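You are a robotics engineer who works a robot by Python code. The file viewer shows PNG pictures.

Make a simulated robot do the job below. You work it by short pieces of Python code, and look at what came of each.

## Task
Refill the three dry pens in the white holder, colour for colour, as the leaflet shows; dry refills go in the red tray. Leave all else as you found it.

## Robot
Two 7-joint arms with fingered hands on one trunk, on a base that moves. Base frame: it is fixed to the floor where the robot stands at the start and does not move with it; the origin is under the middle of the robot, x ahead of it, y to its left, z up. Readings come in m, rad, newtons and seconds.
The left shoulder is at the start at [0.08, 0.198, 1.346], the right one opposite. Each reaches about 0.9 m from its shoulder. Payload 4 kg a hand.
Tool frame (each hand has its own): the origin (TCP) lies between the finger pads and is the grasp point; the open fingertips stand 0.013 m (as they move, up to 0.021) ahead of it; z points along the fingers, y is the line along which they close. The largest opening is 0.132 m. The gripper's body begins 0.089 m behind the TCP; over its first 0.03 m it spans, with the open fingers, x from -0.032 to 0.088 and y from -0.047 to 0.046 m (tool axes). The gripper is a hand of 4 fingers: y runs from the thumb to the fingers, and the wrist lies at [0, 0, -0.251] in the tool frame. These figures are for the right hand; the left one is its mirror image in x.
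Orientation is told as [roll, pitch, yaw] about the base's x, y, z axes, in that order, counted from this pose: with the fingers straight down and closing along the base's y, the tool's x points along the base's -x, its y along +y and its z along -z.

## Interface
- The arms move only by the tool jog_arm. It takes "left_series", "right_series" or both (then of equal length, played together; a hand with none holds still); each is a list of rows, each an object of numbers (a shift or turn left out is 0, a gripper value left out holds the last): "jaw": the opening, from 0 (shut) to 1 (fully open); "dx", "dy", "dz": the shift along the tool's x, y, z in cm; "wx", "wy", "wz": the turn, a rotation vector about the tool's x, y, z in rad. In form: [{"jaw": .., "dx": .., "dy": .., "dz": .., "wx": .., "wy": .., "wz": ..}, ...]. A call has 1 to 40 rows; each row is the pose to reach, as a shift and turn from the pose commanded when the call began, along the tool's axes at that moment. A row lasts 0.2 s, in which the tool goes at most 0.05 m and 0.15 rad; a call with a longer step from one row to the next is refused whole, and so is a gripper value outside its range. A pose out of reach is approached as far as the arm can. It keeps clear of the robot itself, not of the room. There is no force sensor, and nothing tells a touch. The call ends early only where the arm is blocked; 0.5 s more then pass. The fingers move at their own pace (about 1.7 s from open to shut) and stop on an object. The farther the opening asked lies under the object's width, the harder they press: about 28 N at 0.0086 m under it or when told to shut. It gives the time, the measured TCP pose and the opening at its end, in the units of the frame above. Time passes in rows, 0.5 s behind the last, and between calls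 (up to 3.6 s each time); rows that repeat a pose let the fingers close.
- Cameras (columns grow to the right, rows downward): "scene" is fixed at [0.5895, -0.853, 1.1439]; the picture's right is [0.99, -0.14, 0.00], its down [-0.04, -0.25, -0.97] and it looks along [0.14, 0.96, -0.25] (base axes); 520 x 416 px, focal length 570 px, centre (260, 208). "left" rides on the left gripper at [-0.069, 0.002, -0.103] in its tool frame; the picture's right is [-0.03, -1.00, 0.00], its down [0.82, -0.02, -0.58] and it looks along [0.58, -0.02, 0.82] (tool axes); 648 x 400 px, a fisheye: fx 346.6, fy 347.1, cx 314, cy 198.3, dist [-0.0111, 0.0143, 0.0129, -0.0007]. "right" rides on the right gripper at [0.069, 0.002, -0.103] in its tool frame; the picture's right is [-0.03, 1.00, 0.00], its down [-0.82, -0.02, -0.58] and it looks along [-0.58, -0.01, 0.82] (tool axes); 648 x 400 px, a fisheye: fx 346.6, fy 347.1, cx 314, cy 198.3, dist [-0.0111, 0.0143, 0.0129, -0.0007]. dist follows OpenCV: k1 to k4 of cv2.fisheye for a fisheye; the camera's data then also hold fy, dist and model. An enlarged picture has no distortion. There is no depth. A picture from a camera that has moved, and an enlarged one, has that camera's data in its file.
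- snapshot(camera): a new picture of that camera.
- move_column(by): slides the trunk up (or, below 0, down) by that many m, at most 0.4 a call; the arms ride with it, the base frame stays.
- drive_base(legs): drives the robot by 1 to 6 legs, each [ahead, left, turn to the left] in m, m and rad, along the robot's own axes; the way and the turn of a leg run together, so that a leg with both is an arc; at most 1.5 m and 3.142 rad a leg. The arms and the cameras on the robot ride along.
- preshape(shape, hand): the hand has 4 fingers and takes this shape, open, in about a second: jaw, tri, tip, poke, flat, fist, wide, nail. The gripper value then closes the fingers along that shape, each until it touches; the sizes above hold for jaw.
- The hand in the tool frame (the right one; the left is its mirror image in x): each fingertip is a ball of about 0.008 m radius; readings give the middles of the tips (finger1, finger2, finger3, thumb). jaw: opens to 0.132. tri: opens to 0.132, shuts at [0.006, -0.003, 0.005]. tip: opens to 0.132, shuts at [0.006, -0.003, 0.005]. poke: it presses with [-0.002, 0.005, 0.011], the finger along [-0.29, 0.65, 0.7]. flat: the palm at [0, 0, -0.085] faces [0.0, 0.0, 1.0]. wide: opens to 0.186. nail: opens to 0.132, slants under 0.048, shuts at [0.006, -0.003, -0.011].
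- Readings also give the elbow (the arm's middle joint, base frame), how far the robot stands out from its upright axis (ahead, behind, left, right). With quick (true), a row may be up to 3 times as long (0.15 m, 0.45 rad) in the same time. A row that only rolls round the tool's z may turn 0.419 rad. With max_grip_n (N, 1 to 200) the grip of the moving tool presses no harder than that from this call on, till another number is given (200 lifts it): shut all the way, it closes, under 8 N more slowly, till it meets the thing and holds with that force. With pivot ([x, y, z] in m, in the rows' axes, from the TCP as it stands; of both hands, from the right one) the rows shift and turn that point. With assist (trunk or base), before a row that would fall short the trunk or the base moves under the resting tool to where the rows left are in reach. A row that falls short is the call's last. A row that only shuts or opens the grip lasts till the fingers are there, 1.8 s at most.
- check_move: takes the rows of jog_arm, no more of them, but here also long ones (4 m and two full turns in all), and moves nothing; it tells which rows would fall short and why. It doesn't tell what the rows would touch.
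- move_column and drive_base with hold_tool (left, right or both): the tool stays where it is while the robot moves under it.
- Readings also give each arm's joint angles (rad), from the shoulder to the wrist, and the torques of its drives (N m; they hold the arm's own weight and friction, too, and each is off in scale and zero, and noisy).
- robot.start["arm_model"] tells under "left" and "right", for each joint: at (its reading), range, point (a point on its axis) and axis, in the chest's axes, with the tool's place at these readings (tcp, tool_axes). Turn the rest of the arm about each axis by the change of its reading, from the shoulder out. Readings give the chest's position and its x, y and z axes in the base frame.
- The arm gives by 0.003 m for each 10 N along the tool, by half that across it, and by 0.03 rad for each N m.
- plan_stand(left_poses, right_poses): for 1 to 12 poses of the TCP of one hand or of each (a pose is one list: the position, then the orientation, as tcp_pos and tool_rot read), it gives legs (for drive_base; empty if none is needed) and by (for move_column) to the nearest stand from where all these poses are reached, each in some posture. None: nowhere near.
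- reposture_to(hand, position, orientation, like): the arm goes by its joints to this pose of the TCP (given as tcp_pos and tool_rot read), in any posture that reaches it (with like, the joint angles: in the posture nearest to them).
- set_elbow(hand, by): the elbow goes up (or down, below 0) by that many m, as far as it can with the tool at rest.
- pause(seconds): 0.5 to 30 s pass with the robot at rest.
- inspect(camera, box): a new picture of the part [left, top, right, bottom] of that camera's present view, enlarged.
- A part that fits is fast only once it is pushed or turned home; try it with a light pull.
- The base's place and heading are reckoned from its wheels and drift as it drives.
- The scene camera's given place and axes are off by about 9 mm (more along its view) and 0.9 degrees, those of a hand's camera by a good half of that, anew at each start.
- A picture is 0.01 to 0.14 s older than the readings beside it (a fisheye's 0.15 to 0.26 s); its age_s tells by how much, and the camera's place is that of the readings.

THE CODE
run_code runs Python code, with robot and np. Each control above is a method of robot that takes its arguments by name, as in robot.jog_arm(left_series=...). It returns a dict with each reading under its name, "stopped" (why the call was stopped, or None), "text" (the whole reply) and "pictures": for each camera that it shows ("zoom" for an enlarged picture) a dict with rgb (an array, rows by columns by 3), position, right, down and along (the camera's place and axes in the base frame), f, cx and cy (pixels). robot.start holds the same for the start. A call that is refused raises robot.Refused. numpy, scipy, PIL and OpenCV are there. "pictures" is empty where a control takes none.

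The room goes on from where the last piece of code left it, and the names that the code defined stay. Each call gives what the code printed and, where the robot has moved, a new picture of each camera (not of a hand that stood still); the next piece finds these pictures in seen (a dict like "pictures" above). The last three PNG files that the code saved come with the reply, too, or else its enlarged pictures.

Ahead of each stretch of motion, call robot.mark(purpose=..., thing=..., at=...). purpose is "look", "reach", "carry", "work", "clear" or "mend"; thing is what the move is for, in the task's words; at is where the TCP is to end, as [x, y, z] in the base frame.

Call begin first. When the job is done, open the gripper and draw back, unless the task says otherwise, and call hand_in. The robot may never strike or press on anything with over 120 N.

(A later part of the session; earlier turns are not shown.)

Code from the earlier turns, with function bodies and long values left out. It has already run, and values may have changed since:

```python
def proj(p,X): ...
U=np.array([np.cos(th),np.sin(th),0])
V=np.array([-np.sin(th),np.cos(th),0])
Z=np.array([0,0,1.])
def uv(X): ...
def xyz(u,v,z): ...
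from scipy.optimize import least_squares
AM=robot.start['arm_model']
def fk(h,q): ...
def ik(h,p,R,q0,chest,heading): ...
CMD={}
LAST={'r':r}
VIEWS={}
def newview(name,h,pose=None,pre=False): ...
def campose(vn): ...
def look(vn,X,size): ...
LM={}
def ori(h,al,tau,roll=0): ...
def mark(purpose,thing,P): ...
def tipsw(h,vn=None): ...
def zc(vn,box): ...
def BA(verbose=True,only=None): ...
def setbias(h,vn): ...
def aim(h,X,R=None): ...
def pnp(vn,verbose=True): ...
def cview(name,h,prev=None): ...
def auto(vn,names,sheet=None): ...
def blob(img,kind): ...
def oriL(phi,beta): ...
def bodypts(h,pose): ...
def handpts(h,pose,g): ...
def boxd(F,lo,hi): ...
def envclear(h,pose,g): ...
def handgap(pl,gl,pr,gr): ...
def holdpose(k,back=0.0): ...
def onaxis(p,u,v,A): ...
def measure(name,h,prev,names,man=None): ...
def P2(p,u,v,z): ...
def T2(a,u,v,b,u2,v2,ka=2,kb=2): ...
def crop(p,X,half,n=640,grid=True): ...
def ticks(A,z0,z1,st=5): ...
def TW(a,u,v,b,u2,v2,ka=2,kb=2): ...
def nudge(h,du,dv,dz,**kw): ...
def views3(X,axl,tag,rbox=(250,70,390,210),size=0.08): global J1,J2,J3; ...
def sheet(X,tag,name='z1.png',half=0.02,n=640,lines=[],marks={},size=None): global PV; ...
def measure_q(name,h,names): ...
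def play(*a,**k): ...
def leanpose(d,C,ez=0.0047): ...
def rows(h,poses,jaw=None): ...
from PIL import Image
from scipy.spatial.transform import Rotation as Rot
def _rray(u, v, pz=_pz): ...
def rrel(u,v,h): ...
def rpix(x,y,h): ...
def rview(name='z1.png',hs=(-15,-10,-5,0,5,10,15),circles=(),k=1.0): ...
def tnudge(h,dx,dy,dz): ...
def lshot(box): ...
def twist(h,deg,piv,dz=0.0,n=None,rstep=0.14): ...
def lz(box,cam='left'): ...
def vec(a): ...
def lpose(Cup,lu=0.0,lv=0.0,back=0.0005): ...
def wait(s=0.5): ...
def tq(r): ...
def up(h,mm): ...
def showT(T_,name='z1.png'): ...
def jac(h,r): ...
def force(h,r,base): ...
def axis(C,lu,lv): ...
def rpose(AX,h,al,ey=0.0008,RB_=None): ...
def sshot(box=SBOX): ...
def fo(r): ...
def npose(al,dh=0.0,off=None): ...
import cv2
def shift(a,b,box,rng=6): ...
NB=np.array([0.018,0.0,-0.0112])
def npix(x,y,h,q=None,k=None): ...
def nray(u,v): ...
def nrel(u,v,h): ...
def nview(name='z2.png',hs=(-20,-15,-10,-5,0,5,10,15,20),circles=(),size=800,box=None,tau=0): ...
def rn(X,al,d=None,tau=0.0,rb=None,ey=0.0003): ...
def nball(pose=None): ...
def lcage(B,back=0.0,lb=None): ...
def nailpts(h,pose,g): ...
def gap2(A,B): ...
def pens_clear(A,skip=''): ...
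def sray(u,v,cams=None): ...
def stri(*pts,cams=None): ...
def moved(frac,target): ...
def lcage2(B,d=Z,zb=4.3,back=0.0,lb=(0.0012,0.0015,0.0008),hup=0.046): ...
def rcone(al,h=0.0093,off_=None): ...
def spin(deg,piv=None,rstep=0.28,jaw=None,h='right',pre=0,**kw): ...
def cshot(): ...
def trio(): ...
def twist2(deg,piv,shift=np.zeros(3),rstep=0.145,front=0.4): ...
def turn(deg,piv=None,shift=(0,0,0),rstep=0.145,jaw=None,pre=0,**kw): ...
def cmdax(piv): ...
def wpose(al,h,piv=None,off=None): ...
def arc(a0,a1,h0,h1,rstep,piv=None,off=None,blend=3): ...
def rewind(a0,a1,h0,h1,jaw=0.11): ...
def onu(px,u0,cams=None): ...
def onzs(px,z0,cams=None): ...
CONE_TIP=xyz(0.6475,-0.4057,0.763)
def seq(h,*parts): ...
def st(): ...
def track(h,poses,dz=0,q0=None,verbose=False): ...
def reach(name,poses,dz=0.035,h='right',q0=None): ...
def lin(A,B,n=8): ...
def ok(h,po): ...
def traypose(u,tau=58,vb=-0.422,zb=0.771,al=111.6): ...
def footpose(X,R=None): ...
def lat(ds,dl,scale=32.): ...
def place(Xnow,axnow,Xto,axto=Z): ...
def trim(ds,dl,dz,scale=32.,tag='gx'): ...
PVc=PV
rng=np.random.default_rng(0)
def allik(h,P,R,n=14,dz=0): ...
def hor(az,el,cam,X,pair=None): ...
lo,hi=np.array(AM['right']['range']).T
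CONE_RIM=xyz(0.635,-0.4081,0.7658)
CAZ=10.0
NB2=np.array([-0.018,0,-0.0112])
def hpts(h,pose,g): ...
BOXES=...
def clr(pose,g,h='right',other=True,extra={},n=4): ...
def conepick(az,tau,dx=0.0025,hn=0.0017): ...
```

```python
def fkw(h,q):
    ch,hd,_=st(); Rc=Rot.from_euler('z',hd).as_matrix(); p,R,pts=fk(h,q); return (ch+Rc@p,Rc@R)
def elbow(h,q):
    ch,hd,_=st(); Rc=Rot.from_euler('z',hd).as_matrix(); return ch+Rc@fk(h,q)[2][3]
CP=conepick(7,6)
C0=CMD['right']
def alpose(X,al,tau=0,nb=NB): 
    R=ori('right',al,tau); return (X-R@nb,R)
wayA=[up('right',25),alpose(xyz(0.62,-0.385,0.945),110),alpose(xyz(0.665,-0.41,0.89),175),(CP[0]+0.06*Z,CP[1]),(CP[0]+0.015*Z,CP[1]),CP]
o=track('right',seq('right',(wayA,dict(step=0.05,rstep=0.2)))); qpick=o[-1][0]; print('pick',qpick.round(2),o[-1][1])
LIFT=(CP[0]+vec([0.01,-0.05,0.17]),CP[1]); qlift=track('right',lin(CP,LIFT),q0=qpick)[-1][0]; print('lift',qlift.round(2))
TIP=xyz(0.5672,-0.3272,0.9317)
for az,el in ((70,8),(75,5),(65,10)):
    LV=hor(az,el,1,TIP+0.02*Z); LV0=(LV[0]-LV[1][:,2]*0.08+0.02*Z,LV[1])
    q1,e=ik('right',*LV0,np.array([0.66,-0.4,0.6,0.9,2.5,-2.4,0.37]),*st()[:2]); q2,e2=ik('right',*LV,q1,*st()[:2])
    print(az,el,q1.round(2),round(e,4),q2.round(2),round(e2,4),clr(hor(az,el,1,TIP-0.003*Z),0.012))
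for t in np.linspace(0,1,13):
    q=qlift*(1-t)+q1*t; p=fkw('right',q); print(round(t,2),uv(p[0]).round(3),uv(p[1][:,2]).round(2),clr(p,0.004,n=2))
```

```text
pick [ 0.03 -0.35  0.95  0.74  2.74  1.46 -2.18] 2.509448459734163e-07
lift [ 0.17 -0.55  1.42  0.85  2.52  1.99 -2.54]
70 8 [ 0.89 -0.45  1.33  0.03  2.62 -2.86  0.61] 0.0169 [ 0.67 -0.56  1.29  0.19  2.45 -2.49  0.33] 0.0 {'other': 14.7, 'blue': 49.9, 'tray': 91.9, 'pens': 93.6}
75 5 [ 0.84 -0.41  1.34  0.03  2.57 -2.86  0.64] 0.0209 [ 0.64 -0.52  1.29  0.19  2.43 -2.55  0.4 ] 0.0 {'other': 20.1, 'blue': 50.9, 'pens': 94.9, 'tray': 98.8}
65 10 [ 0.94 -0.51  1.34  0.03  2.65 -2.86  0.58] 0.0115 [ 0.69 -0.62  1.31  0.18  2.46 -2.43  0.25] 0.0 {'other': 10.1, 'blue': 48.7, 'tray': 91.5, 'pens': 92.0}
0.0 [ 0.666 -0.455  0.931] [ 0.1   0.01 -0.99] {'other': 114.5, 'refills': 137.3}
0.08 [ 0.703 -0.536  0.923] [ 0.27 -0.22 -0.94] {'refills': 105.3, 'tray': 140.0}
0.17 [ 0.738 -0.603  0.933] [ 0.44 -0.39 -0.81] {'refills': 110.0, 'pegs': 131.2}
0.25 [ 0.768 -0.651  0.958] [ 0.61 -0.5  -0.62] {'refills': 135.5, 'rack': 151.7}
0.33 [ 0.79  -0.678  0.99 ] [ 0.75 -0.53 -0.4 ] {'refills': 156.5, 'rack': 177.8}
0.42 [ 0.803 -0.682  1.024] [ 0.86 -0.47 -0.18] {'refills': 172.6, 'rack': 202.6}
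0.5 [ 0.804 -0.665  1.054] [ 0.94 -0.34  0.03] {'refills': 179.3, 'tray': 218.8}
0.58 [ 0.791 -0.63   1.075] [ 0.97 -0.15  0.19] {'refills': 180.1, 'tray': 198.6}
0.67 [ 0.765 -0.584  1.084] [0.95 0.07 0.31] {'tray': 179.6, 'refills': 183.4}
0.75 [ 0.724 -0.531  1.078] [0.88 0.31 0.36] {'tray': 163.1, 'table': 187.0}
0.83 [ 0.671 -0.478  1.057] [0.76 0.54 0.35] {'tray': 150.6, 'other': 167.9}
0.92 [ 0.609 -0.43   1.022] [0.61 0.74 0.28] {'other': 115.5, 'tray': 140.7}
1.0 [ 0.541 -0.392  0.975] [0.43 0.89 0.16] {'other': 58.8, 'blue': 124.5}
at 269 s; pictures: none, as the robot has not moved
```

```python
def wristpath(q0,q1,Xs,h='right'):
    ch,hd,_=st(); lo,hi=np.array(AM[h]['range']).T; out=[]; n=len(Xs); qa=q0[:4].copy()
    for i,X in enumerate(Xs):
        t=(i+1)/n; qi=q0*(1-t)+q1*t
        f=lambda a: np.r_[fkw(h,np.r_[a,qi[4:]])[0]-X,0.004*(a-qi[:4])]
        s=least_squares(f,np.clip(qa,lo[:4]+.01,hi[:4]-.01),bounds=(lo[:4]+0.005,hi[:4]-0.005)); qa=s.x; out.append(np.r_[qa,qi[4:]])
    return out
LV=hor(70,8,1,TIP+0.018*Z); LV0=(LV[0]+vec([0.07,-0.01,0.02]),LV[1])
q1,e=ik('right',*LV0,np.array([0.66,-0.4,0.6,0.9,2.5,-2.4,0.37]),*st()[:2]); print(q1.round(2),e)
from scipy.interpolate import CubicSpline
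cs=CubicSpline([0,0.5,1],[LIFT[0],xyz(0.78,-0.48,0.99),LV0[0]])
n=16; qs=wristpath(qlift,q1,[cs((i+1)/n) for i in range(n)])
WP=[fkw('right',q) for q in qs]
for q,p in zip(qs,WP): print(q.round(2),uv(p[0]).round(3),uv(p[1][:,2]).round(2),clr(p,0.004,n=2))
full=wayA+[LIFT]+WP+[LV]
print(robot.check_move(right_series=rows('right',full))['text'])
```

```text
[ 0.56 -0.25  0.64  0.84  2.48 -2.32  0.54] 1.1267880247239962e-06
[ 0.11 -0.65  1.46  0.91  2.52  1.72 -2.34] [ 0.694 -0.468  0.942] [ 0.27 -0.14 -0.95] {'refills': 122.3, 'other': 137.4}
[ 0.07 -0.72  1.44  0.98  2.51  1.45 -2.15] [ 0.718 -0.477  0.952] [ 0.44 -0.24 -0.87] {'refills': 108.2, 'other': 152.4}
[ 0.05 -0.78  1.39  1.04  2.51  1.18 -1.96] [ 0.739 -0.484  0.96 ] [ 0.59 -0.3  -0.75] {'refills': 98.9, 'pegs': 156.2}
[ 0.04 -0.8   1.32  1.08  2.51  0.91 -1.77] [ 0.755 -0.489  0.968] [ 0.71 -0.32 -0.62] {'refills': 95.5, 'pegs': 157.7}
[ 0.06 -0.81  1.25  1.1   2.51  0.64 -1.58] [ 0.767 -0.491  0.975] [ 0.82 -0.31 -0.49] {'refills': 86.4, 'pegs': 161.3}
[ 0.1  -0.79  1.17  1.1   2.5   0.37 -1.38] [ 0.776 -0.49   0.981] [ 0.89 -0.27 -0.35] {'refills': 81.8, 'other': 144.2}
[ 0.14 -0.76  1.1   1.08  2.5   0.1  -1.19] [ 0.78  -0.486  0.986] [ 0.95 -0.21 -0.23] {'refills': 81.4, 'other': 126.8}
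[ 0.2  -0.72  1.03  1.05  2.5  -0.16 -1.  ] [ 0.78 -0.48  0.99] [ 0.99 -0.13 -0.11] {'refills': 84.2, 'other': 116.1}
[ 0.27 -0.68  0.96  1.01  2.5  -0.43 -0.81] [ 0.776 -0.471  0.993] [ 1.   -0.04  0.  ] {'refills': 89.8, 'other': 103.5}
[ 0.33 -0.62  0.9   0.96  2.49 -0.7  -0.62] [ 0.769 -0.46   0.995] [0.99 0.08 0.09] {'refills': 95.3, 'other': 96.9}
[ 0.4  -0.56  0.84  0.91  2.49 -0.97 -0.42] [ 0.757 -0.446  0.996] [0.96 0.2  0.17] {'other': 97.1, 'refills': 97.4}
[ 0.47 -0.49  0.78  0.86  2.49 -1.24 -0.23] [ 0.741 -0.429  0.997] [0.91 0.34 0.23] {'other': 99.8, 'refills': 102.6}
[ 0.52 -0.42  0.72  0.82  2.49 -1.51 -0.04] [ 0.721 -0.409  0.996] [0.83 0.49 0.27] {'other': 96.4, 'tray': 100.2}
[ 0.56 -0.35  0.68  0.79  2.49 -1.78  0.15] [ 0.697 -0.387  0.994] [0.71 0.64 0.28] {'other': 91.0, 'tray': 96.3}
[ 0.58 -0.28  0.64  0.79  2.48 -2.05  0.34] [ 0.67  -0.363  0.992] [0.55 0.8  0.24] {'other': 86.0, 'blue': 93.4}
[ 0.56 -0.25  0.64  0.84  2.48 -2.32  0.54] [ 0.638 -0.335  0.988] [0.34 0.93 0.14] {'blue': 74.3, 'other': 80.3}
right hand would fall short: row 15, 16, 17, 18, 19, 20, 21, 22, 23, 24 (row 15: the arm would meet the robot's body; short by 0.007 m and 0.175 rad; another posture of the arm reaches the last pose; with assist the robot looks for a place from which the rows are in reach)
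right fingertips at the last pose, as now bent (base frame): [[0.661, -0.108, 0.984], [0.662, -0.103, 0.949], [0.632, -0.104, 0.948], [0.633, -0.108, 0.985]]
at 269 s; pictures: scene
```

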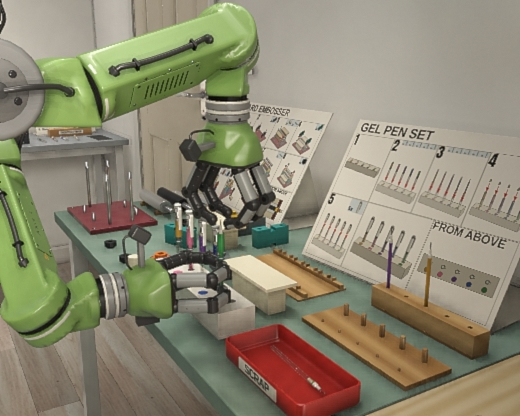

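```python
for nm,midp in dict(a=xyz(0.82,-0.56,0.99),b=xyz(0.83,-0.62,1.0),c=xyz(0.84,-0.58,0.96),d=None).items():
    n=16
    if midp is None: qs=[qlift+(q1-qlift)*(i+1)/n for i in range(n)]
    else:
        cs=CubicSpline([0,0.5,1],[LIFT[0],midp,LV0[0]]); qs=wristpath(qlift,q1,[cs((i+1)/n) for i in range(n)])
    WP=[fkw('right',q) for q in qs]
    print(nm,qs[7].round(2),uv(WP[7][0]).round(3),ok('right',wayA+[LIFT]+WP+[LV]))
```

```text
a [ 0.32 -0.5   1.    0.86  2.5  -0.16 -1.  ] [ 0.82 -0.56  0.99] every row is in reach
b [ 0.41 -0.39  0.98  0.78  2.5  -0.16 -1.  ] [ 0.83 -0.62  1.  ] every row is in reach
c [ 0.34 -0.35  0.94  0.72  2.5  -0.16 -1.  ] [ 0.84 -0.58  0.96] every row is in reach
d [ 0.36 -0.4   1.03  0.85  2.5  -0.16 -1.  ] [ 0.852 -0.598  1.065] every row is in reach
at 269 s; pictures: scene
```

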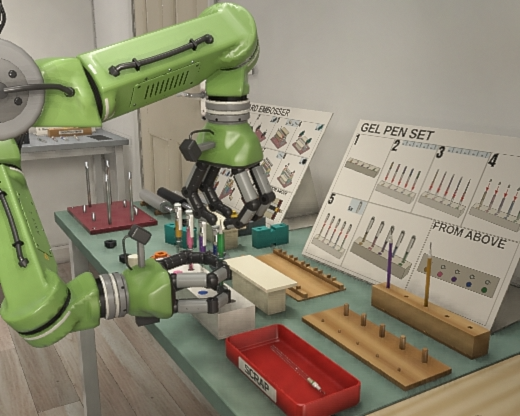

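```python
BIASC=vec(np.array([0.002,0.0018,0.0003]))
CPc=(CP[0]+BIASC,CP[1])
hov=(CPc[0]+0.012*Z,CPc[1])
way=[alpose(xyz(0.62,-0.385,0.95),105),alpose(xyz(0.672,-0.41,0.885),185),(CPc[0]+0.055*Z,CPc[1]),hov]
po=seq('right',([up('right',24)],dict(step=0.012,ease=False)),(way,dict(step=0.035,rstep=0.14,blend=0.5)))
print(len(po),ok('right',po))
worst={}
for p in po:
    for k,v in clr(p,0.011,n=3).items(): worst[k]=min(worst.get(k,999),v)
print(worst)
```

```text
29 every row is in reach
{'blue': 31.8, 'pens': 51.2, 'other': 57.6, 'plate': 6.8, 'holder': 14.8, 'tray': 10.0, 'board': 12.3}
at 269 s; pictures: scene
```

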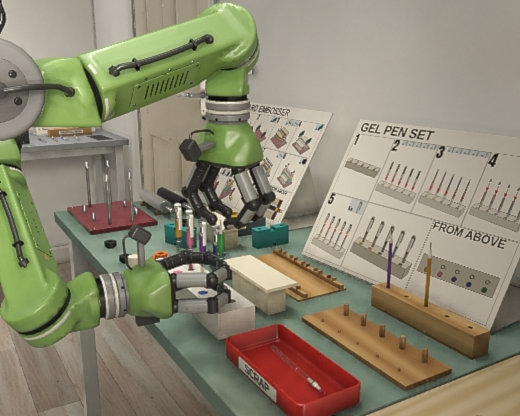

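```python
mark('mend','fallen cone of the green pen',CPc[0])
r=play(right=po,rjaw=[0.1]*4+[0.075],quiet=True); r=wait(); fo(r); print(r['stopped'],r['right_joint angles'],r['right_fingertips'])
RN=['pin1','pin2','pin3','pin5','peg1','peg2','peg3','peg5','dotg','holeg']
def rtrue(tag,names=RN):
    measure_q(tag,'right',names); VIEWS[tag]['use']=False; return VIEWS[tag]['fit']
P,R=rtrue('Rj1'); print('true NB2',uv(P+R@NB2),'cmd',uv(CMD['right'][0]+CMD['right'][1]@NB2),'meas',uv(np.array(r['right_tcp_pos'])+CMD['right'][1]@NB2),'goal',uv(CP[0]+CP[1]@NB2))
sheet(CONE_RIM+0.005*Z+0.004*U,'j2','z1.png',half=0.03)
```

```text
275.6 L [-0.5  0.5 -0.7] R [ 0.8 -0.   0.5] j7 0.2 gap 0.0094 [0.0179, 0.0132, -0.0106] [0.0179, -0.0134, -0.0101]
None [0.028, -0.372, 0.96, 0.796, 2.714, 1.52, -2.187] [[0.0179, 0.0132, -0.0106], [-0.018, 0.0129, -0.0106], [-0.0182, -0.0119, -0.0113], [0.0179, -0.0134, -0.0101]]
Traceback (most recent call last):
  File "code196", line 6, in rtrue
    measure_q(tag,'right',names); VIEWS[tag]['use']=False; return VIEWS[tag]['fit']
    ~~~~~~~~~^^^^^^^^^^^^^^^^^^^
  File "code53", line 30, in measure_q
    with contextlib.redirect_stdout(io.StringIO()): measure(name,h,None,names)
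                                                    ~~~~~~~^^^^^^^^^^^^^^^^^^^
  File "code32", line 7, in measure
    auto(name,names);pnp(name);print('true pinch',uv(pinch(h,VIEWS[name]['fit'])),'minus cmd',(1e3*uv(pinch(h,VIEWS[name]['fit'])-pinch(h))).round(1))
    ~~~~^^^^^^^^^^^^
  File "code24", line 10, in auto
    kind,half=KIND[n];p=look(vn,LM[n],half*3)
              ~~~~^^^
KeyError: 'pin1'
at 276 s; pictures: scene, right
```

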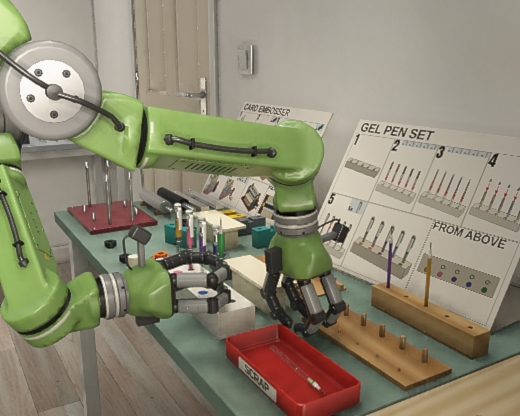

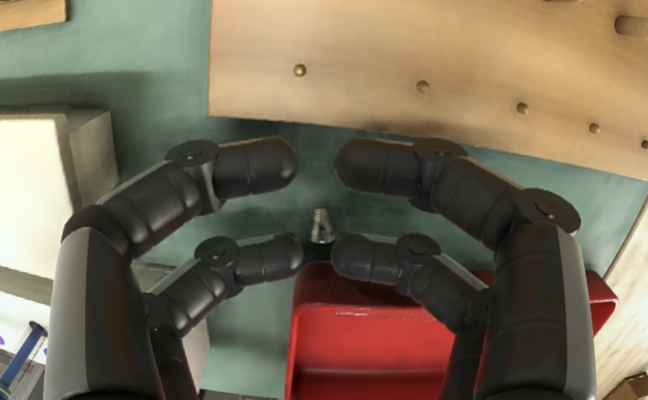

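```python
def tiles(vn,Xs,half=0.006,n=320,name='z1.png',marks=None):
    "small virtual views of one camera about world points; cams in TV"
    global TV; TV=[]; ims=[]
    for i,X in enumerate(Xs):
        hf=half[i] if isinstance(half,(list,tuple)) else half
        p=look(vn,X,hf*3.2)
        if p is None: ims.append(np.zeros((n,n,3),np.uint8)); TV.append(None); continue
        w=X-p['position'];L=np.linalg.norm(w);w=w/L;rt=np.cross(p['down'],w);rt/=np.linalg.norm(rt);dn=np.cross(w,rt)
        q=dict(position=p['position'],right=rt,down=dn,along=w,f=L/hf*n/2,cx=n/2,cy=n/2,vn=vn)
        Kp=np.array([[p['f'],0,p['cx']-.5],[0,p['f'],p['cy']-.5],[0,0,1]]);Kq=np.array([[q['f'],0,q['cx']-.5],[0,q['f'],q['cy']-.5],[0,0,1]])
        Hm=Kp@np.array([p['right'],p['down'],p['along']])@np.array([rt,dn,w]).T@np.linalg.inv(Kq)
        img=cv2.warpPerspective(p['rgb'],Hm,(n,n),flags=cv2.INTER_CUBIC|cv2.WARP_INVERSE_MAP)
        img=np.clip(img.astype(float)*min(2.5,150/max(40,np.percentile(img,70))),0,255).astype(np.uint8)
        cv2.drawMarker(img,(n//2,n//2),(255,0,0),cv2.MARKER_CROSS,10,1)
        for M_ in (marks or []):
            x,y=(int(a) for a in proj(q,M_)); cv2.drawMarker(img,(x,y),(0,255,255),cv2.MARKER_CROSS,10,1)
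        ims.append(img); TV.append(q)
    Image.fromarray(np.hstack(ims)).save(name)
def tray_(u,v,n=320):
    q=TV[int(u//n)]; u=u%n; d=q['along']+q['right']*(u-q['cx'])/q['f']+q['down']*(v-q['cy'])/q['f']; return q['position'],d/np.linalg.norm(d)
def addpicks(vn,picks,n=320,sig=0.0012):
    o,M=campose(vn)
    for name,(u,v) in picks.items():
        _,d=tray_(u,v,n); c=d@M; VIEWS[vn]['obs'][name]=(c[:2]/c[2],sig)
    pnp(vn)
newview('Rj3','right',CMD['right']); VIEWS['Rj3']['use']=False
r=LAST['r']; VIEWS['Rj3']['pose']=(np.array(r['right_tcp_pos']),CMD['right'][1])
LM['bc1']=xyz(0.6825,-0.3632,0.7676)
tiles('Rj3',[LM['pin1'],LM['pin2'],LM['pin3'],LM['pin5'],LM['peg3'],CONE_RIM+0.005*U],half=[0.006]*5+[0.012])
```

```text
at 276 s; pictures: z1.png
```

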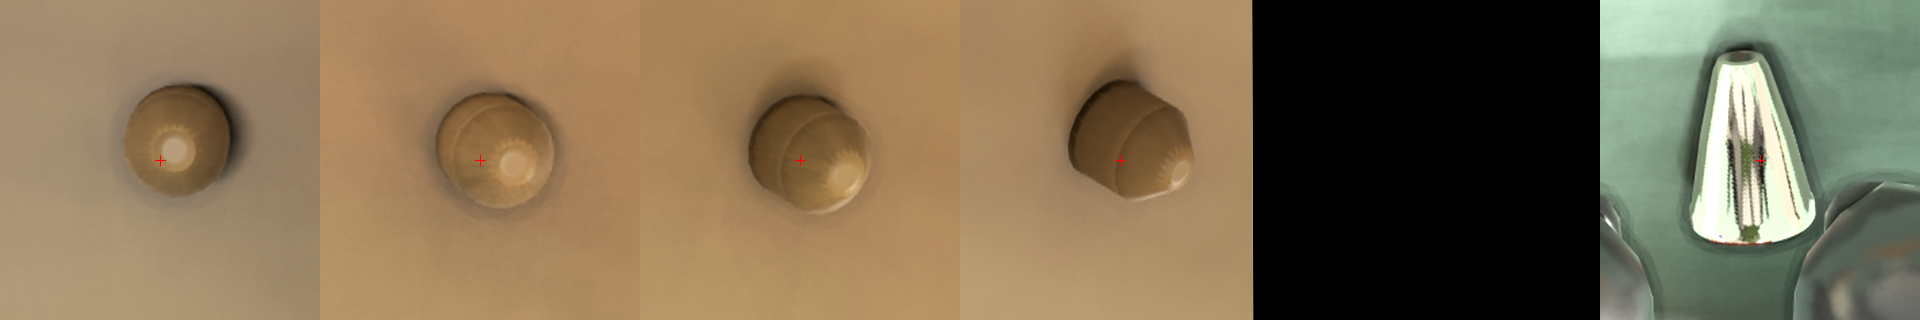

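```python
for k in ('pin1','pin2','pin3','pin5'): LM[k+'b']=np.r_[LM[k][:2],0.7676]
addpicks('Rj3',{'pin1b':(180,135),'pin2b':(488,144),'pin3b':(795,147)})
P,R=VIEWS['Rj3']['fit']; print('true NB2',uv(P+R@NB2),'cmd',uv(CMD['right'][0]+CMD['right'][1]@NB2),'meas',uv(np.array(r['right_tcp_pos'])+CMD['right'][1]@NB2),'goal',uv(CP[0]+CP[1]@NB2))
tiles('Rj3',[CONE_RIM+0.005*U],half=0.012,n=640,name='z2.png',marks=[CONE_RIM,P+R@NB2])
ft=np.array(r['right_fingertips'])
sheet(P+R@np.array([0,0,-0.011]),'j4','z1.png',half=0.04,marks={str(i):P+R@(ft[i]) for i in range(4)})
```

```text
Rj3 e [-0.7  0.3 -2.   1.1  2.3  5. ] sd [0.1 0.2 0.5 4.8 5.  2.8] res {'pin1b': 0.6, 'pin2b': 0.6, 'pin3b': 0.2}
true NB2 [ 0.6391 -0.405   0.7815] cmd [ 0.639  -0.4059  0.783 ] meas [ 0.6396 -0.4054  0.7835] goal [ 0.637  -0.4077  0.7707]
at 276 s; pictures: z2.png, z1.png
```

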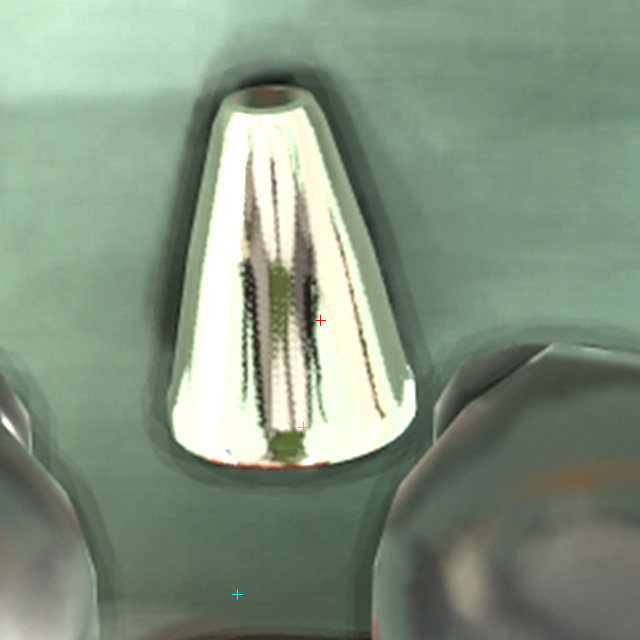

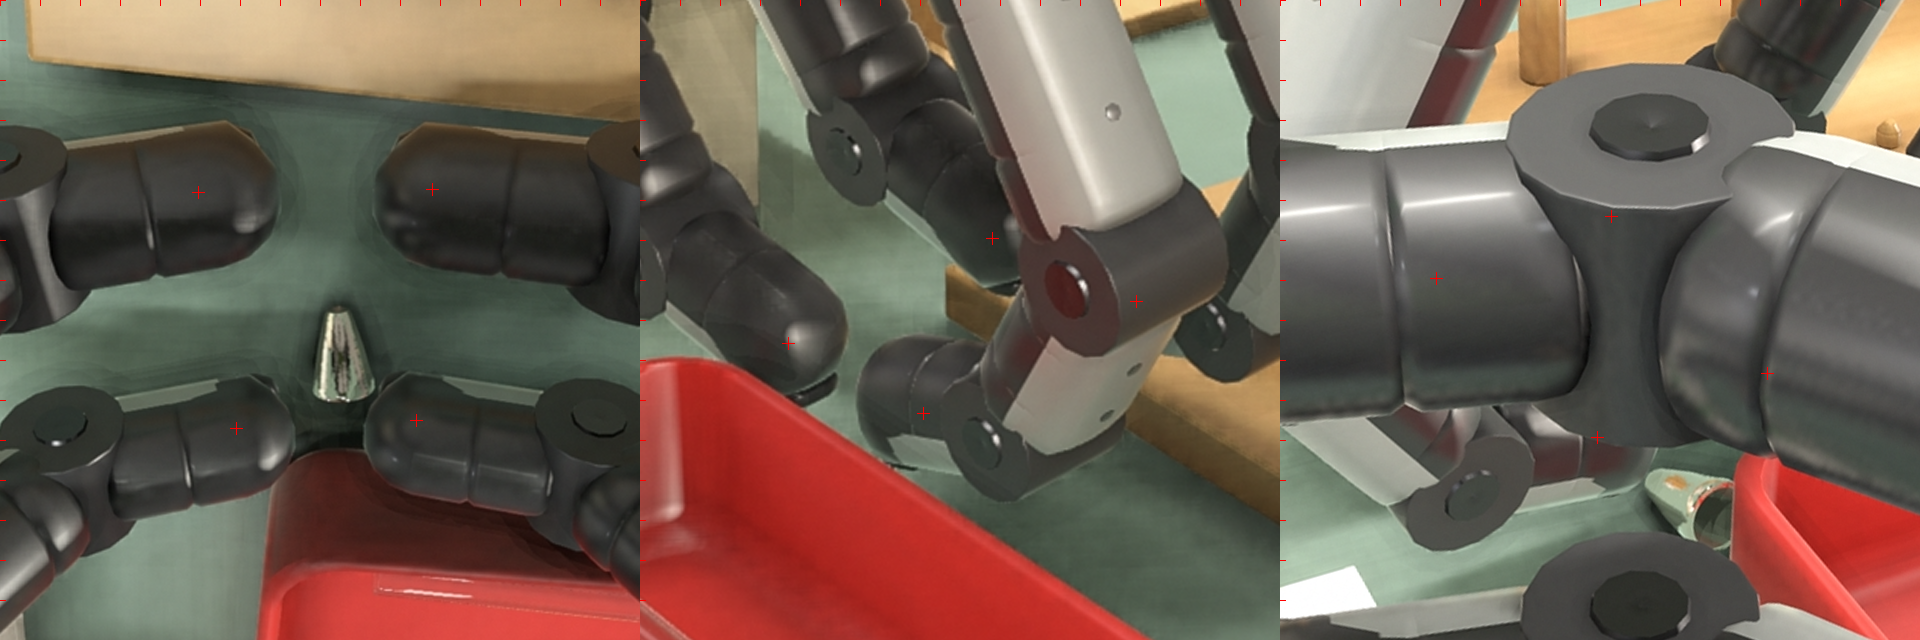

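```python
o,dd=tray_(294,416,640); o2=o+0.0017*Z
Xr=o2+dd*(0.7657-o2[2])/dd[2]
o,dd=tray_(265,98,640); Xt=o2+dd*(0.7631-o2[2])/dd[2]
Pt=P+0.0017*Z
print('rim',uv(Xr),'tip',uv(Xt),'az',np.degrees(np.arctan2((Xt-Xr)@V,(Xt-Xr)@U)),'len',np.linalg.norm(Xt-Xr))
goal=CP[0]+CP[1]@NB2+(Xr-CONE_RIM)*[1,1,0]
dl=goal-(Pt+R@NB2); print('move',uv(dl)*1000)
```

```text
rim [ 0.6342 -0.4079  0.7657] tip [ 0.6468 -0.4053  0.7631] az 11.5236759424582 len 0.01311113996459475
move [ -2.9292  -2.4872 -12.5181]
at 276 s; pictures: none, as the robot has not moved
```

```python
P0,R0=CMD['right']
po=[(P0+dl*[1,1,0]*0.8-0.003*Z,R0),(P0+dl*[1,1,0]-0.007*Z,R0),(P0+dl*[1,1,0]-0.0105*Z,R0),(P0+dl*[1,1,0]-0.012*Z,R0)]
r=play(right=po,quiet=True); r=wait(); fo(r); print(r['stopped'])
def rmeas(tag):
    "right view at the measured place with the commanded axes"
    newview(tag,'right',(np.array(LAST['r']['right_tcp_pos']),CMD['right'][1])); VIEWS[tag]['use']=False; return VIEWS[tag]['pose']
P,R=rmeas('Rj5'); print('meas NB2',uv(P+R@NB2),'cmd',uv(CMD['right'][0]+R@NB2))
tiles('Rj5',[P+R@(NB2+[0.002,0,0.005])],half=0.014,n=800,name='z2.png',marks=[P+R@NB2,P+R@(NB2+[0,0,0.005])]); TV2=TV
ft=np.array(r['right_fingertips'])
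sheet(P+R@np.array([0,0,-0.011]),'j6','z1.png',half=0.04,marks={str(i):P+R@(ft[i]) for i in range(4)})
```

```text
277.4 L [ 0.1  0.4 -0.5] R [ 0.6 -0.1  0.8] j7 0.17 gap 0.0094 [0.0179, 0.0132, -0.0106] [0.0179, -0.0134, -0.0101]
None
meas NB2 [ 0.6354 -0.41    0.7704] cmd [ 0.6361 -0.4084  0.771 ]
at 277 s; pictures: scene, right, z2.png, z1.png
```

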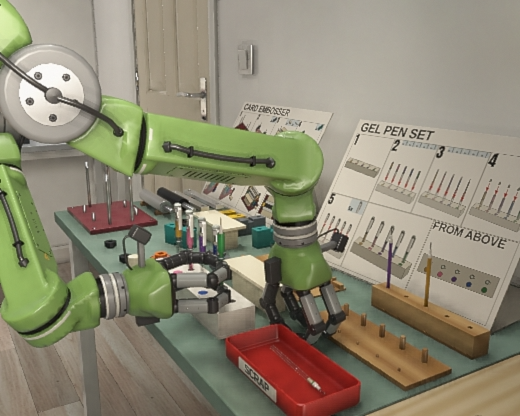

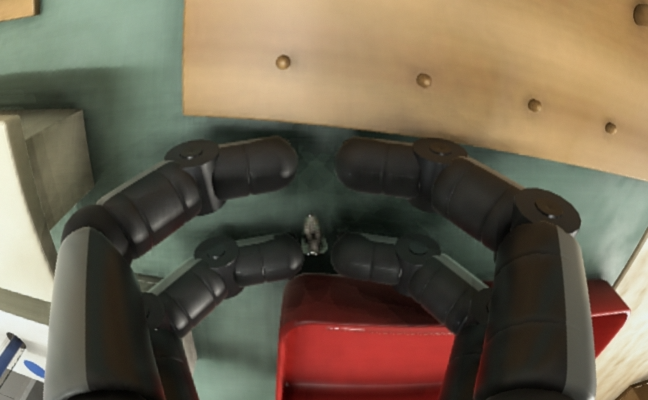

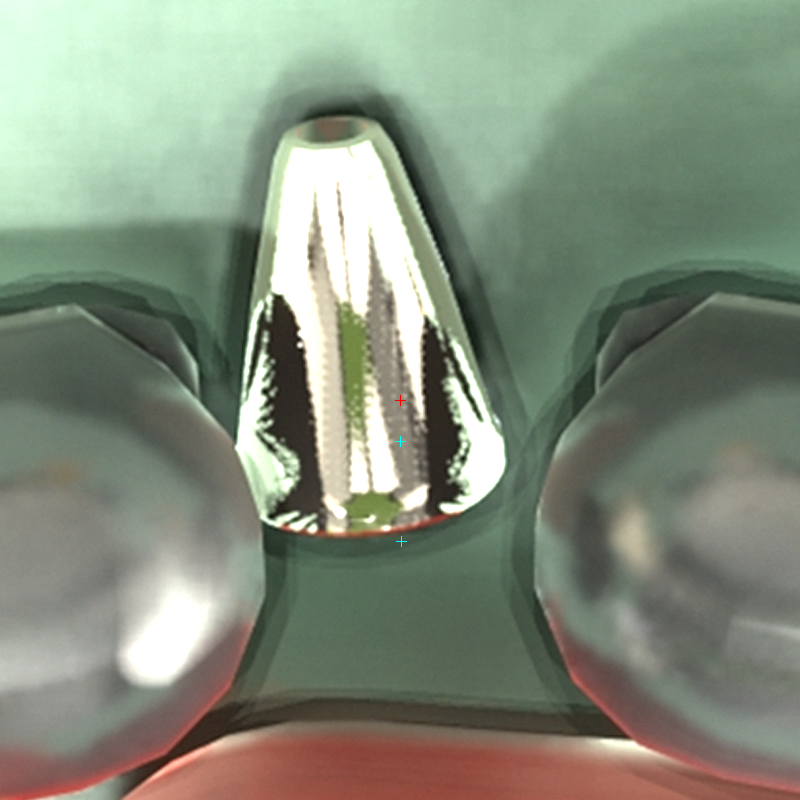

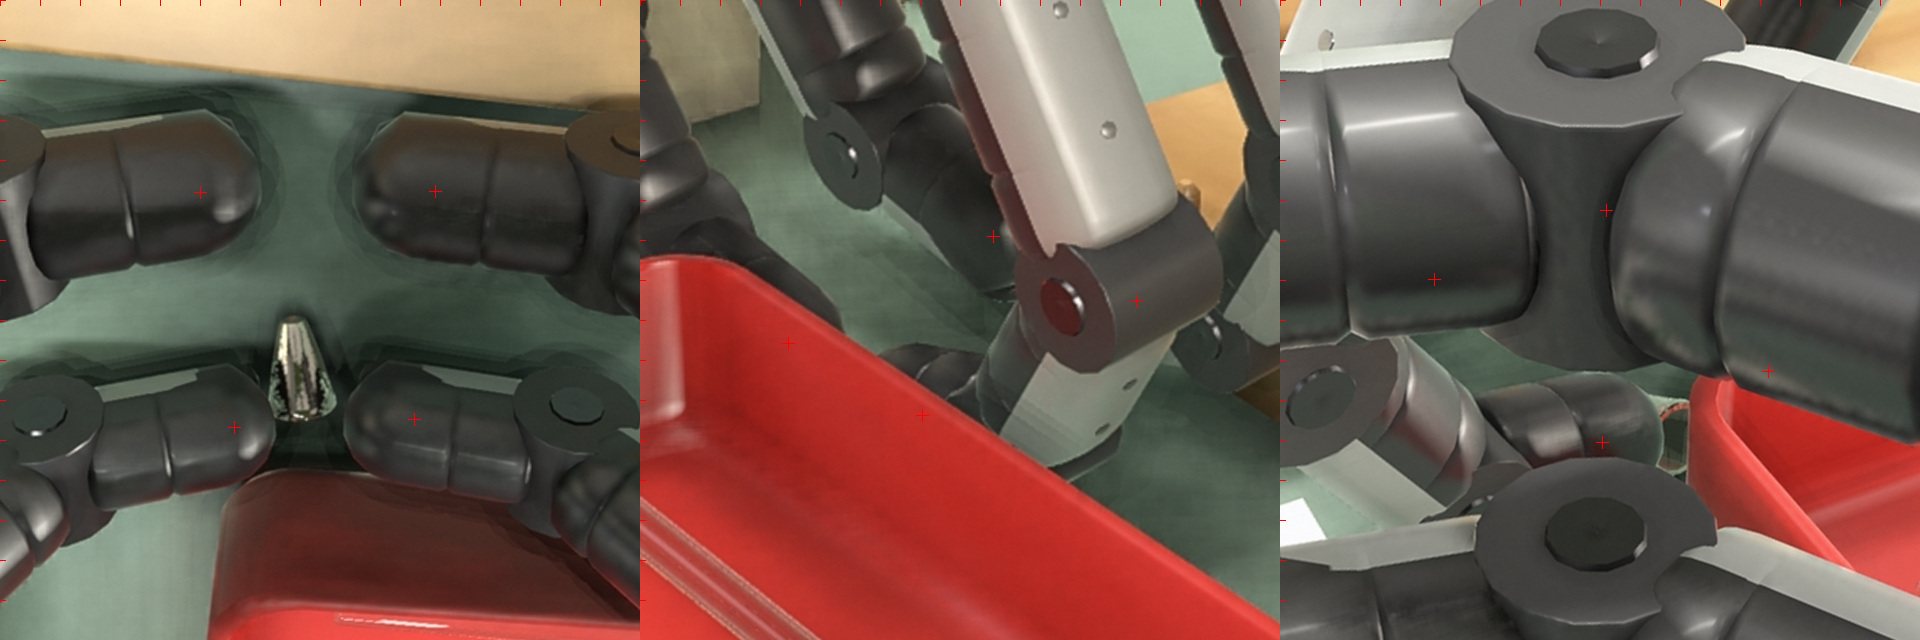

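```python
tiles('Rj5',[LM['pin1b'],LM['pin2b'],LM['pin3b'],LM['bc1']],half=0.005,n=400,name='z1.png')
# knuckle of the idle finger in the scene, now and its model place
sheet(P+R@np.array([0.018,0,-0.02]),'j7','z2.png',half=0.025,marks={str(i):P+R@(ft[i]) for i in range(4)})
```

```text
at 277 s; pictures: z1.png, z2.png
```

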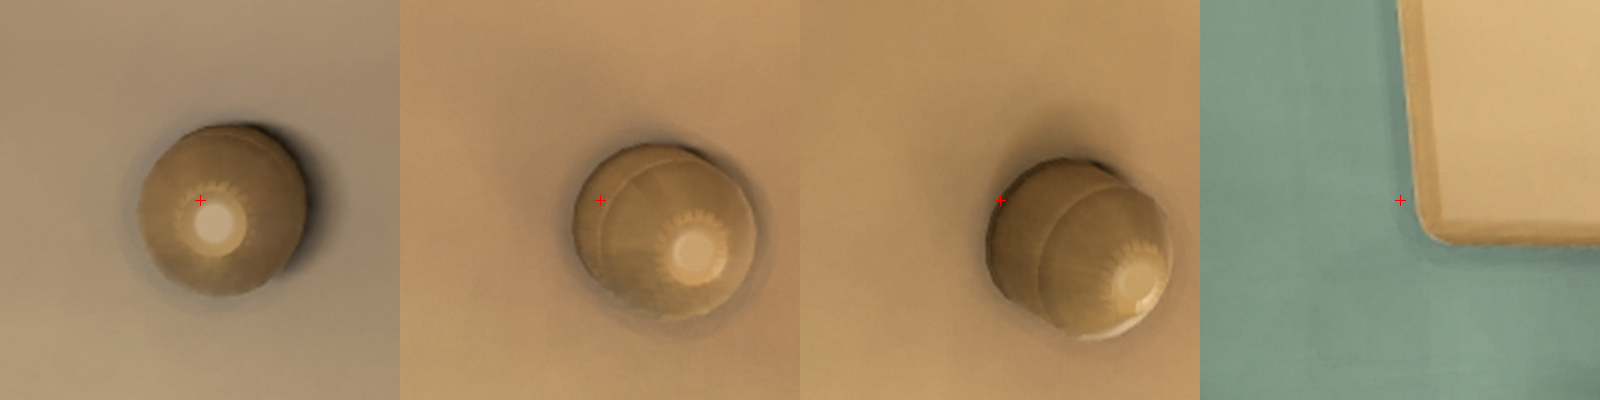

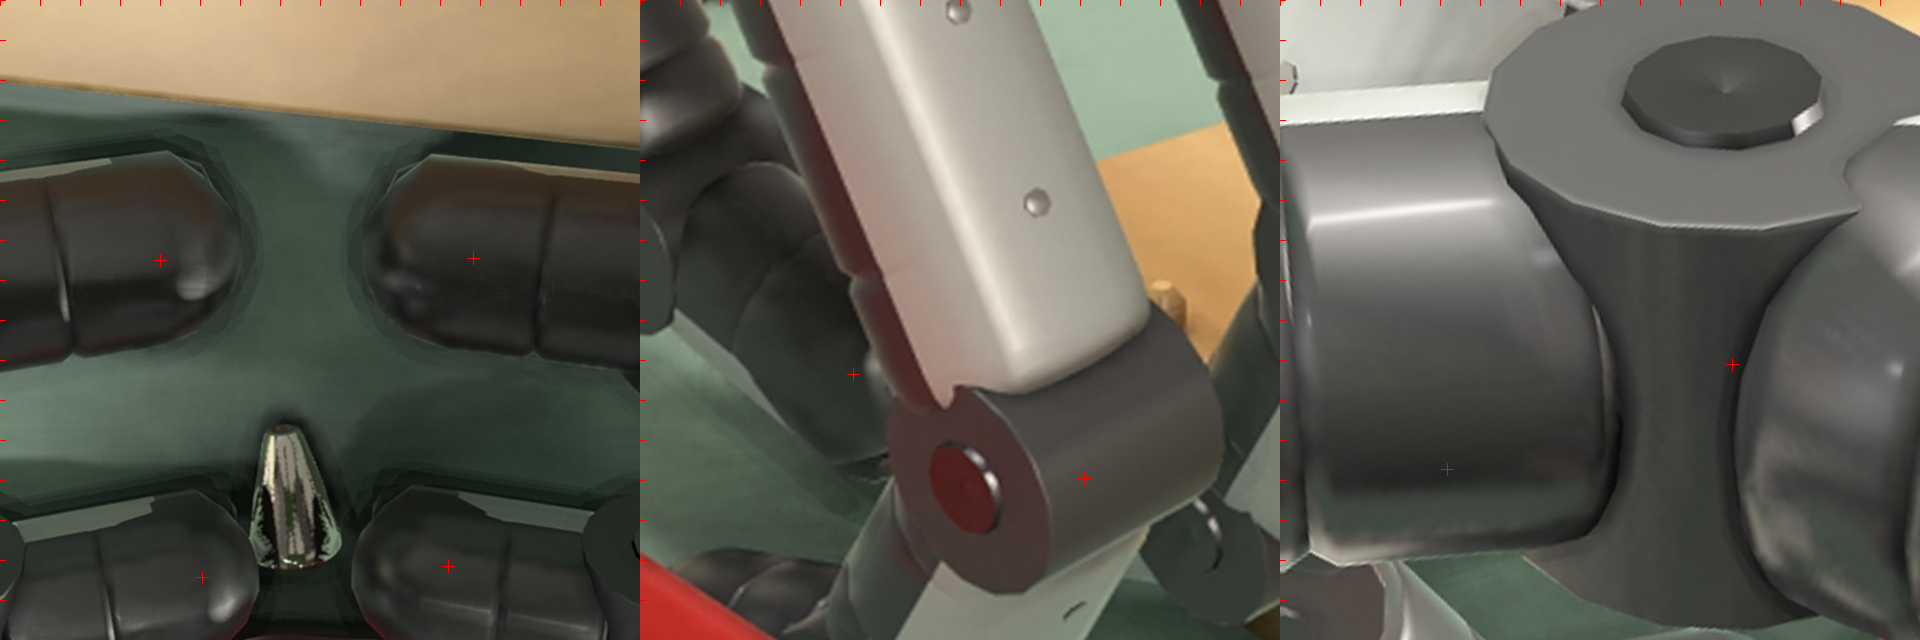

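```python
p1=tnudge('right',1.2,-0.9,0)
r=play(right=[p1],quiet=True); r=wait()
P,R=rmeas('Rj8'); print('meas NB2',uv(P+R@NB2))
def fview(tag,name='z2.png',half=0.014,nb=NB2):
    P,R=rmeas(tag); tiles(tag,[P+R@(nb+[0.002,0,0.005])],half=half,n=800,name=name,marks=[P+R@nb,P+R@(nb+[0,0,0.005])])
fview('Rj8','z1.png')
```

```text
meas NB2 [ 0.6362 -0.4079  0.7724]
at 278 s; pictures: scene, z1.png
```

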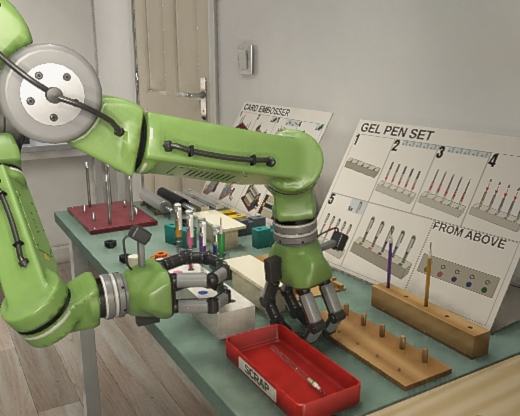

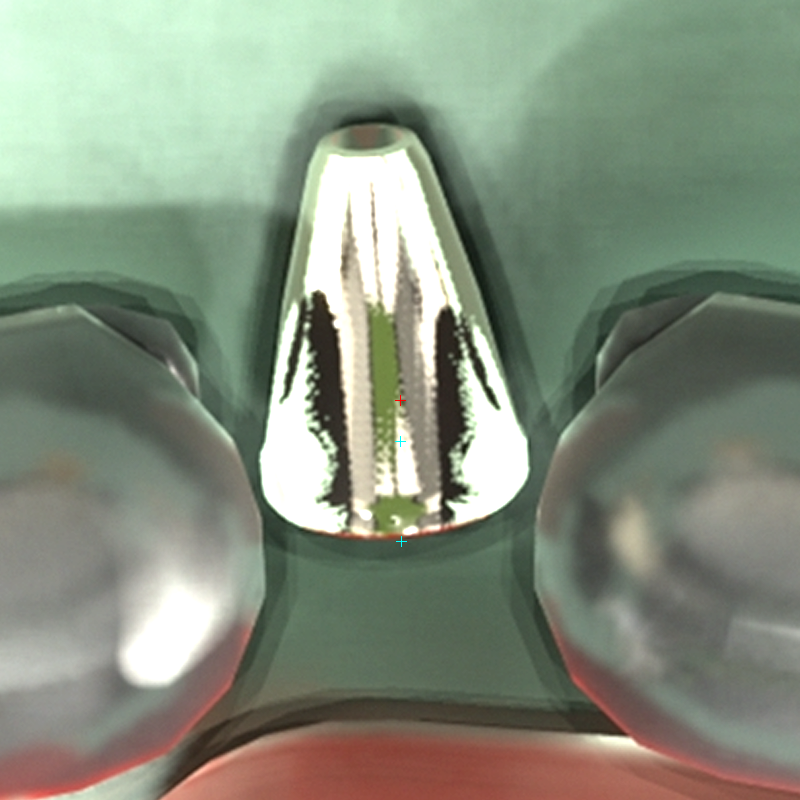

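```python
P5,R5=VIEWS['Rj5']['pose']
sheet(P5+R5@np.array([0.018,0,-0.02]),'j9','z2.png',half=0.025)
print(uv(PV[1]['right']),uv(PV[1]['down']))
```

```text
[ 0.8081 -0.5891  0.    ] [-0.2555 -0.3505 -0.901 ]
at 278 s; pictures: z2.png
```

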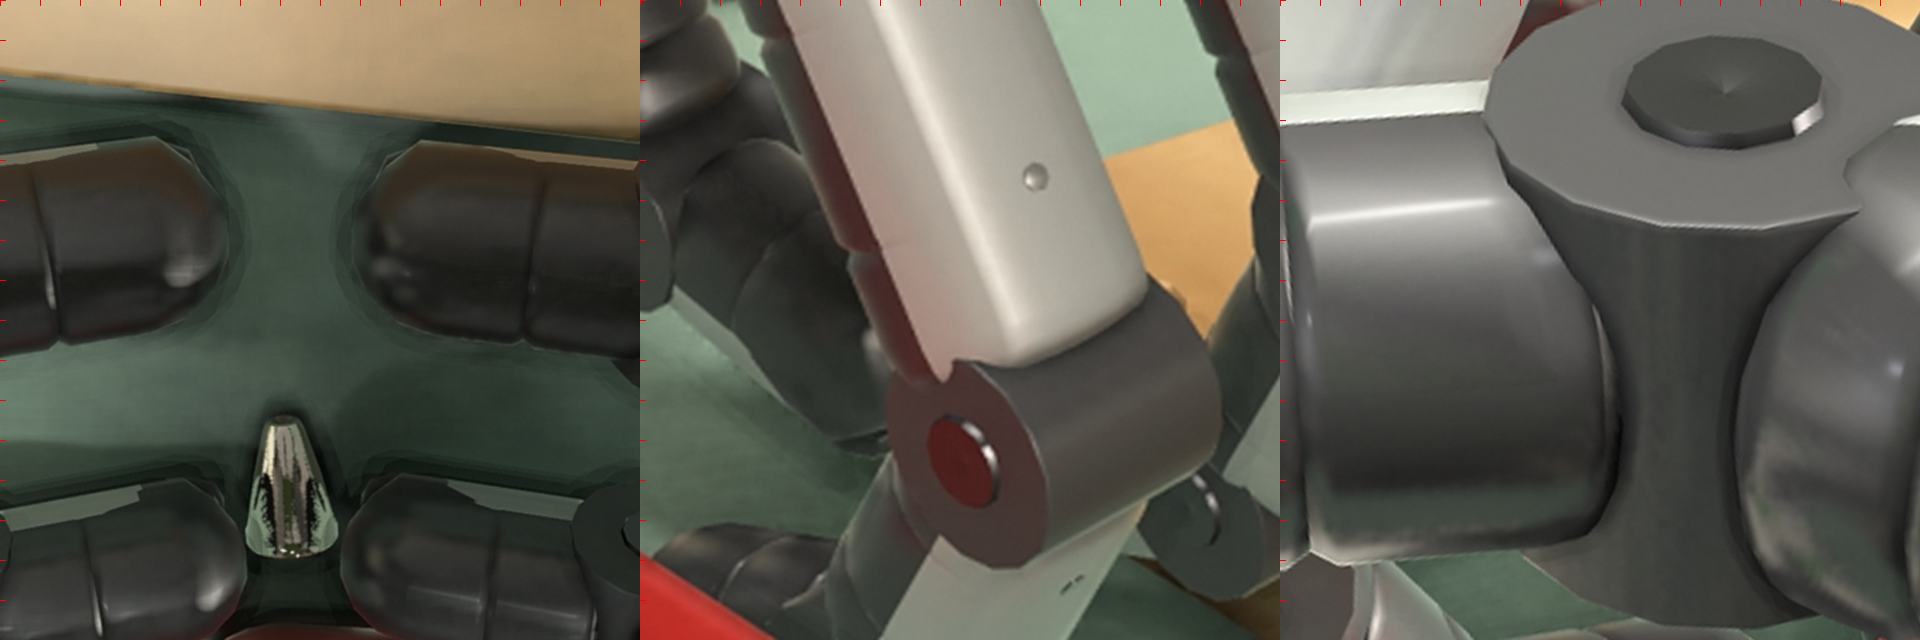

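```python
r=play(right=[up('right',-1.4)],quiet=True); r=wait()
P,R=rmeas('Rk0'); print('meas NB2',uv(P+R@NB2))
fview('Rk0','z1.png')
sheet(P5+R5@np.array([0.018,0,-0.02]),'k1','z2.png',half=0.025)
```

```text
meas NB2 [ 0.6368 -0.408   0.7701]
at 279 s; pictures: scene, z1.png, z2.png
```

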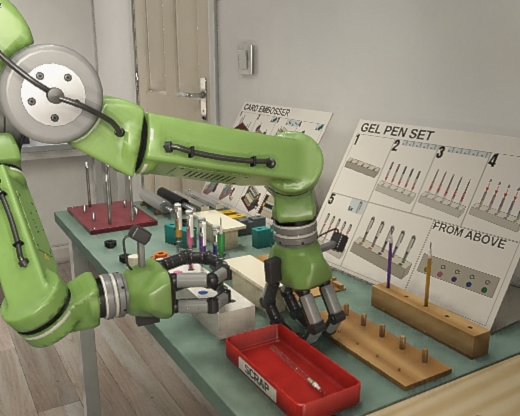

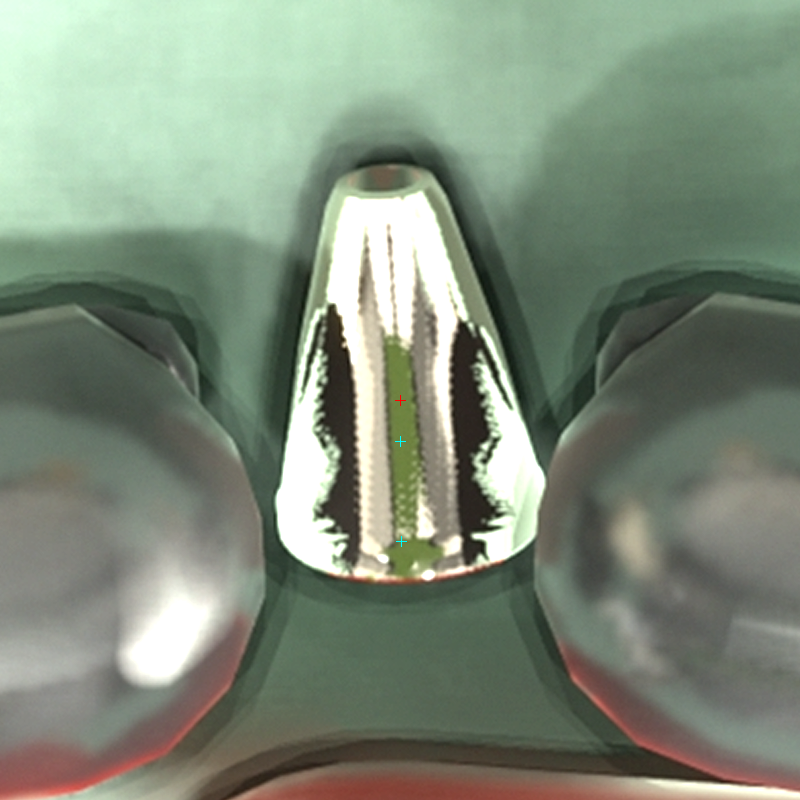

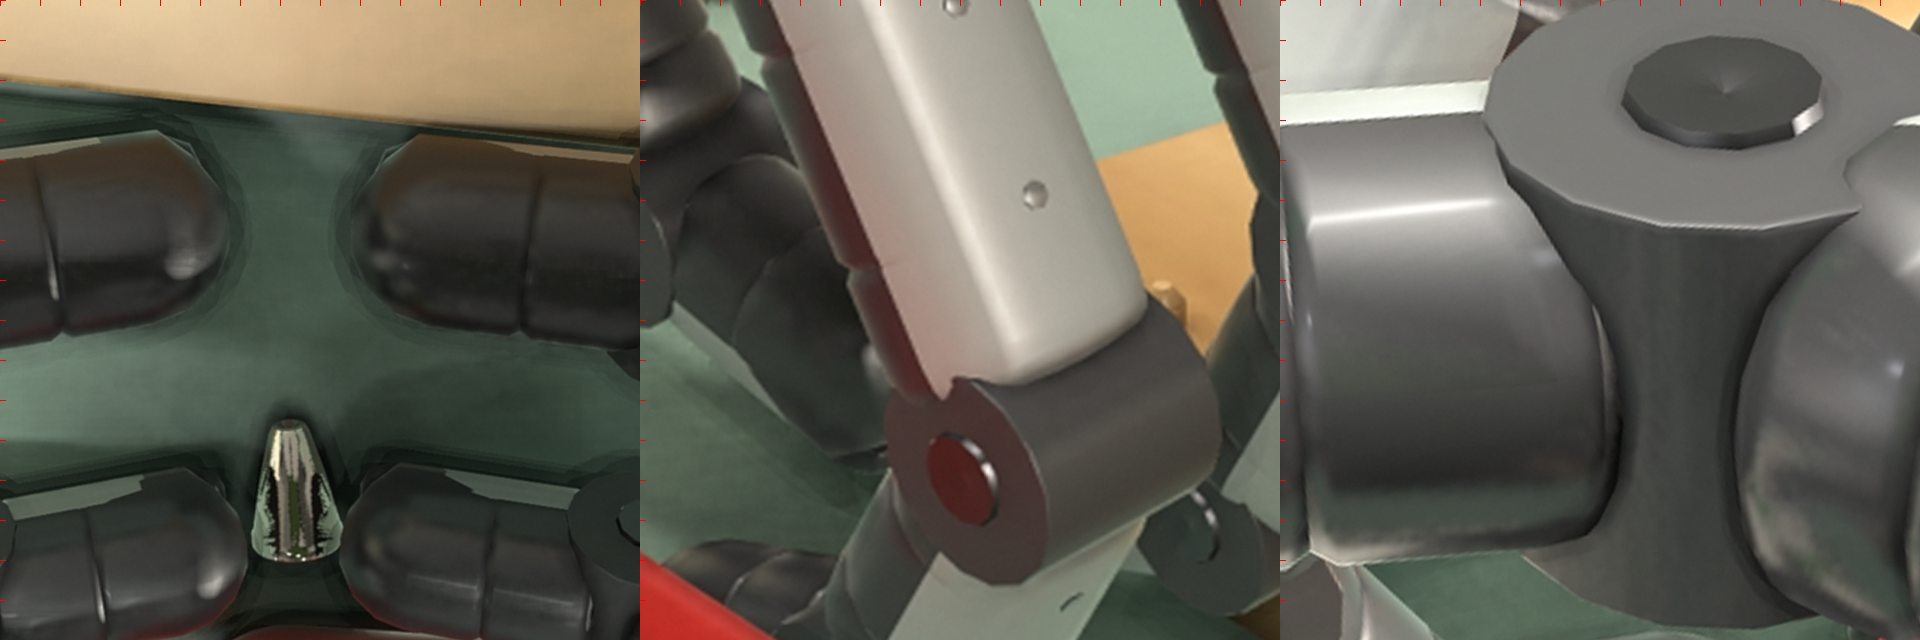

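```python
r=play(right=[CMD['right']],rjaw=0,max_grip_n=6,quiet=True); r=wait(); print(r['time'],r['right_fingertips'])
fview('Rk2','z1.png')
r=play(right=[up('right',4),up('right',10),up('right',16)],quiet=True); r=wait(); print(r['time'],r['right_fingertips'])
fview('Rk3','z2.png')
P,R=VIEWS['Rk3']['pose']
sheet(P+R@(NB2+[0.002,0,0.005]),'k4','z3.png',half=0.02)
```

```text
280.9 [[0.0176, 0.0061, -0.0124], [-0.0177, 0.0094, -0.0108], [-0.019, -0.009, -0.0112], [0.0175, -0.0072, -0.0118]]
282.5 [[0.0176, 0.0061, -0.0124], [-0.0177, 0.0094, -0.0108], [-0.019, -0.009, -0.0112], [0.0175, -0.0072, -0.0118]]
at 282 s; pictures: scene, right, z1.png, z2.png, z3.png
```

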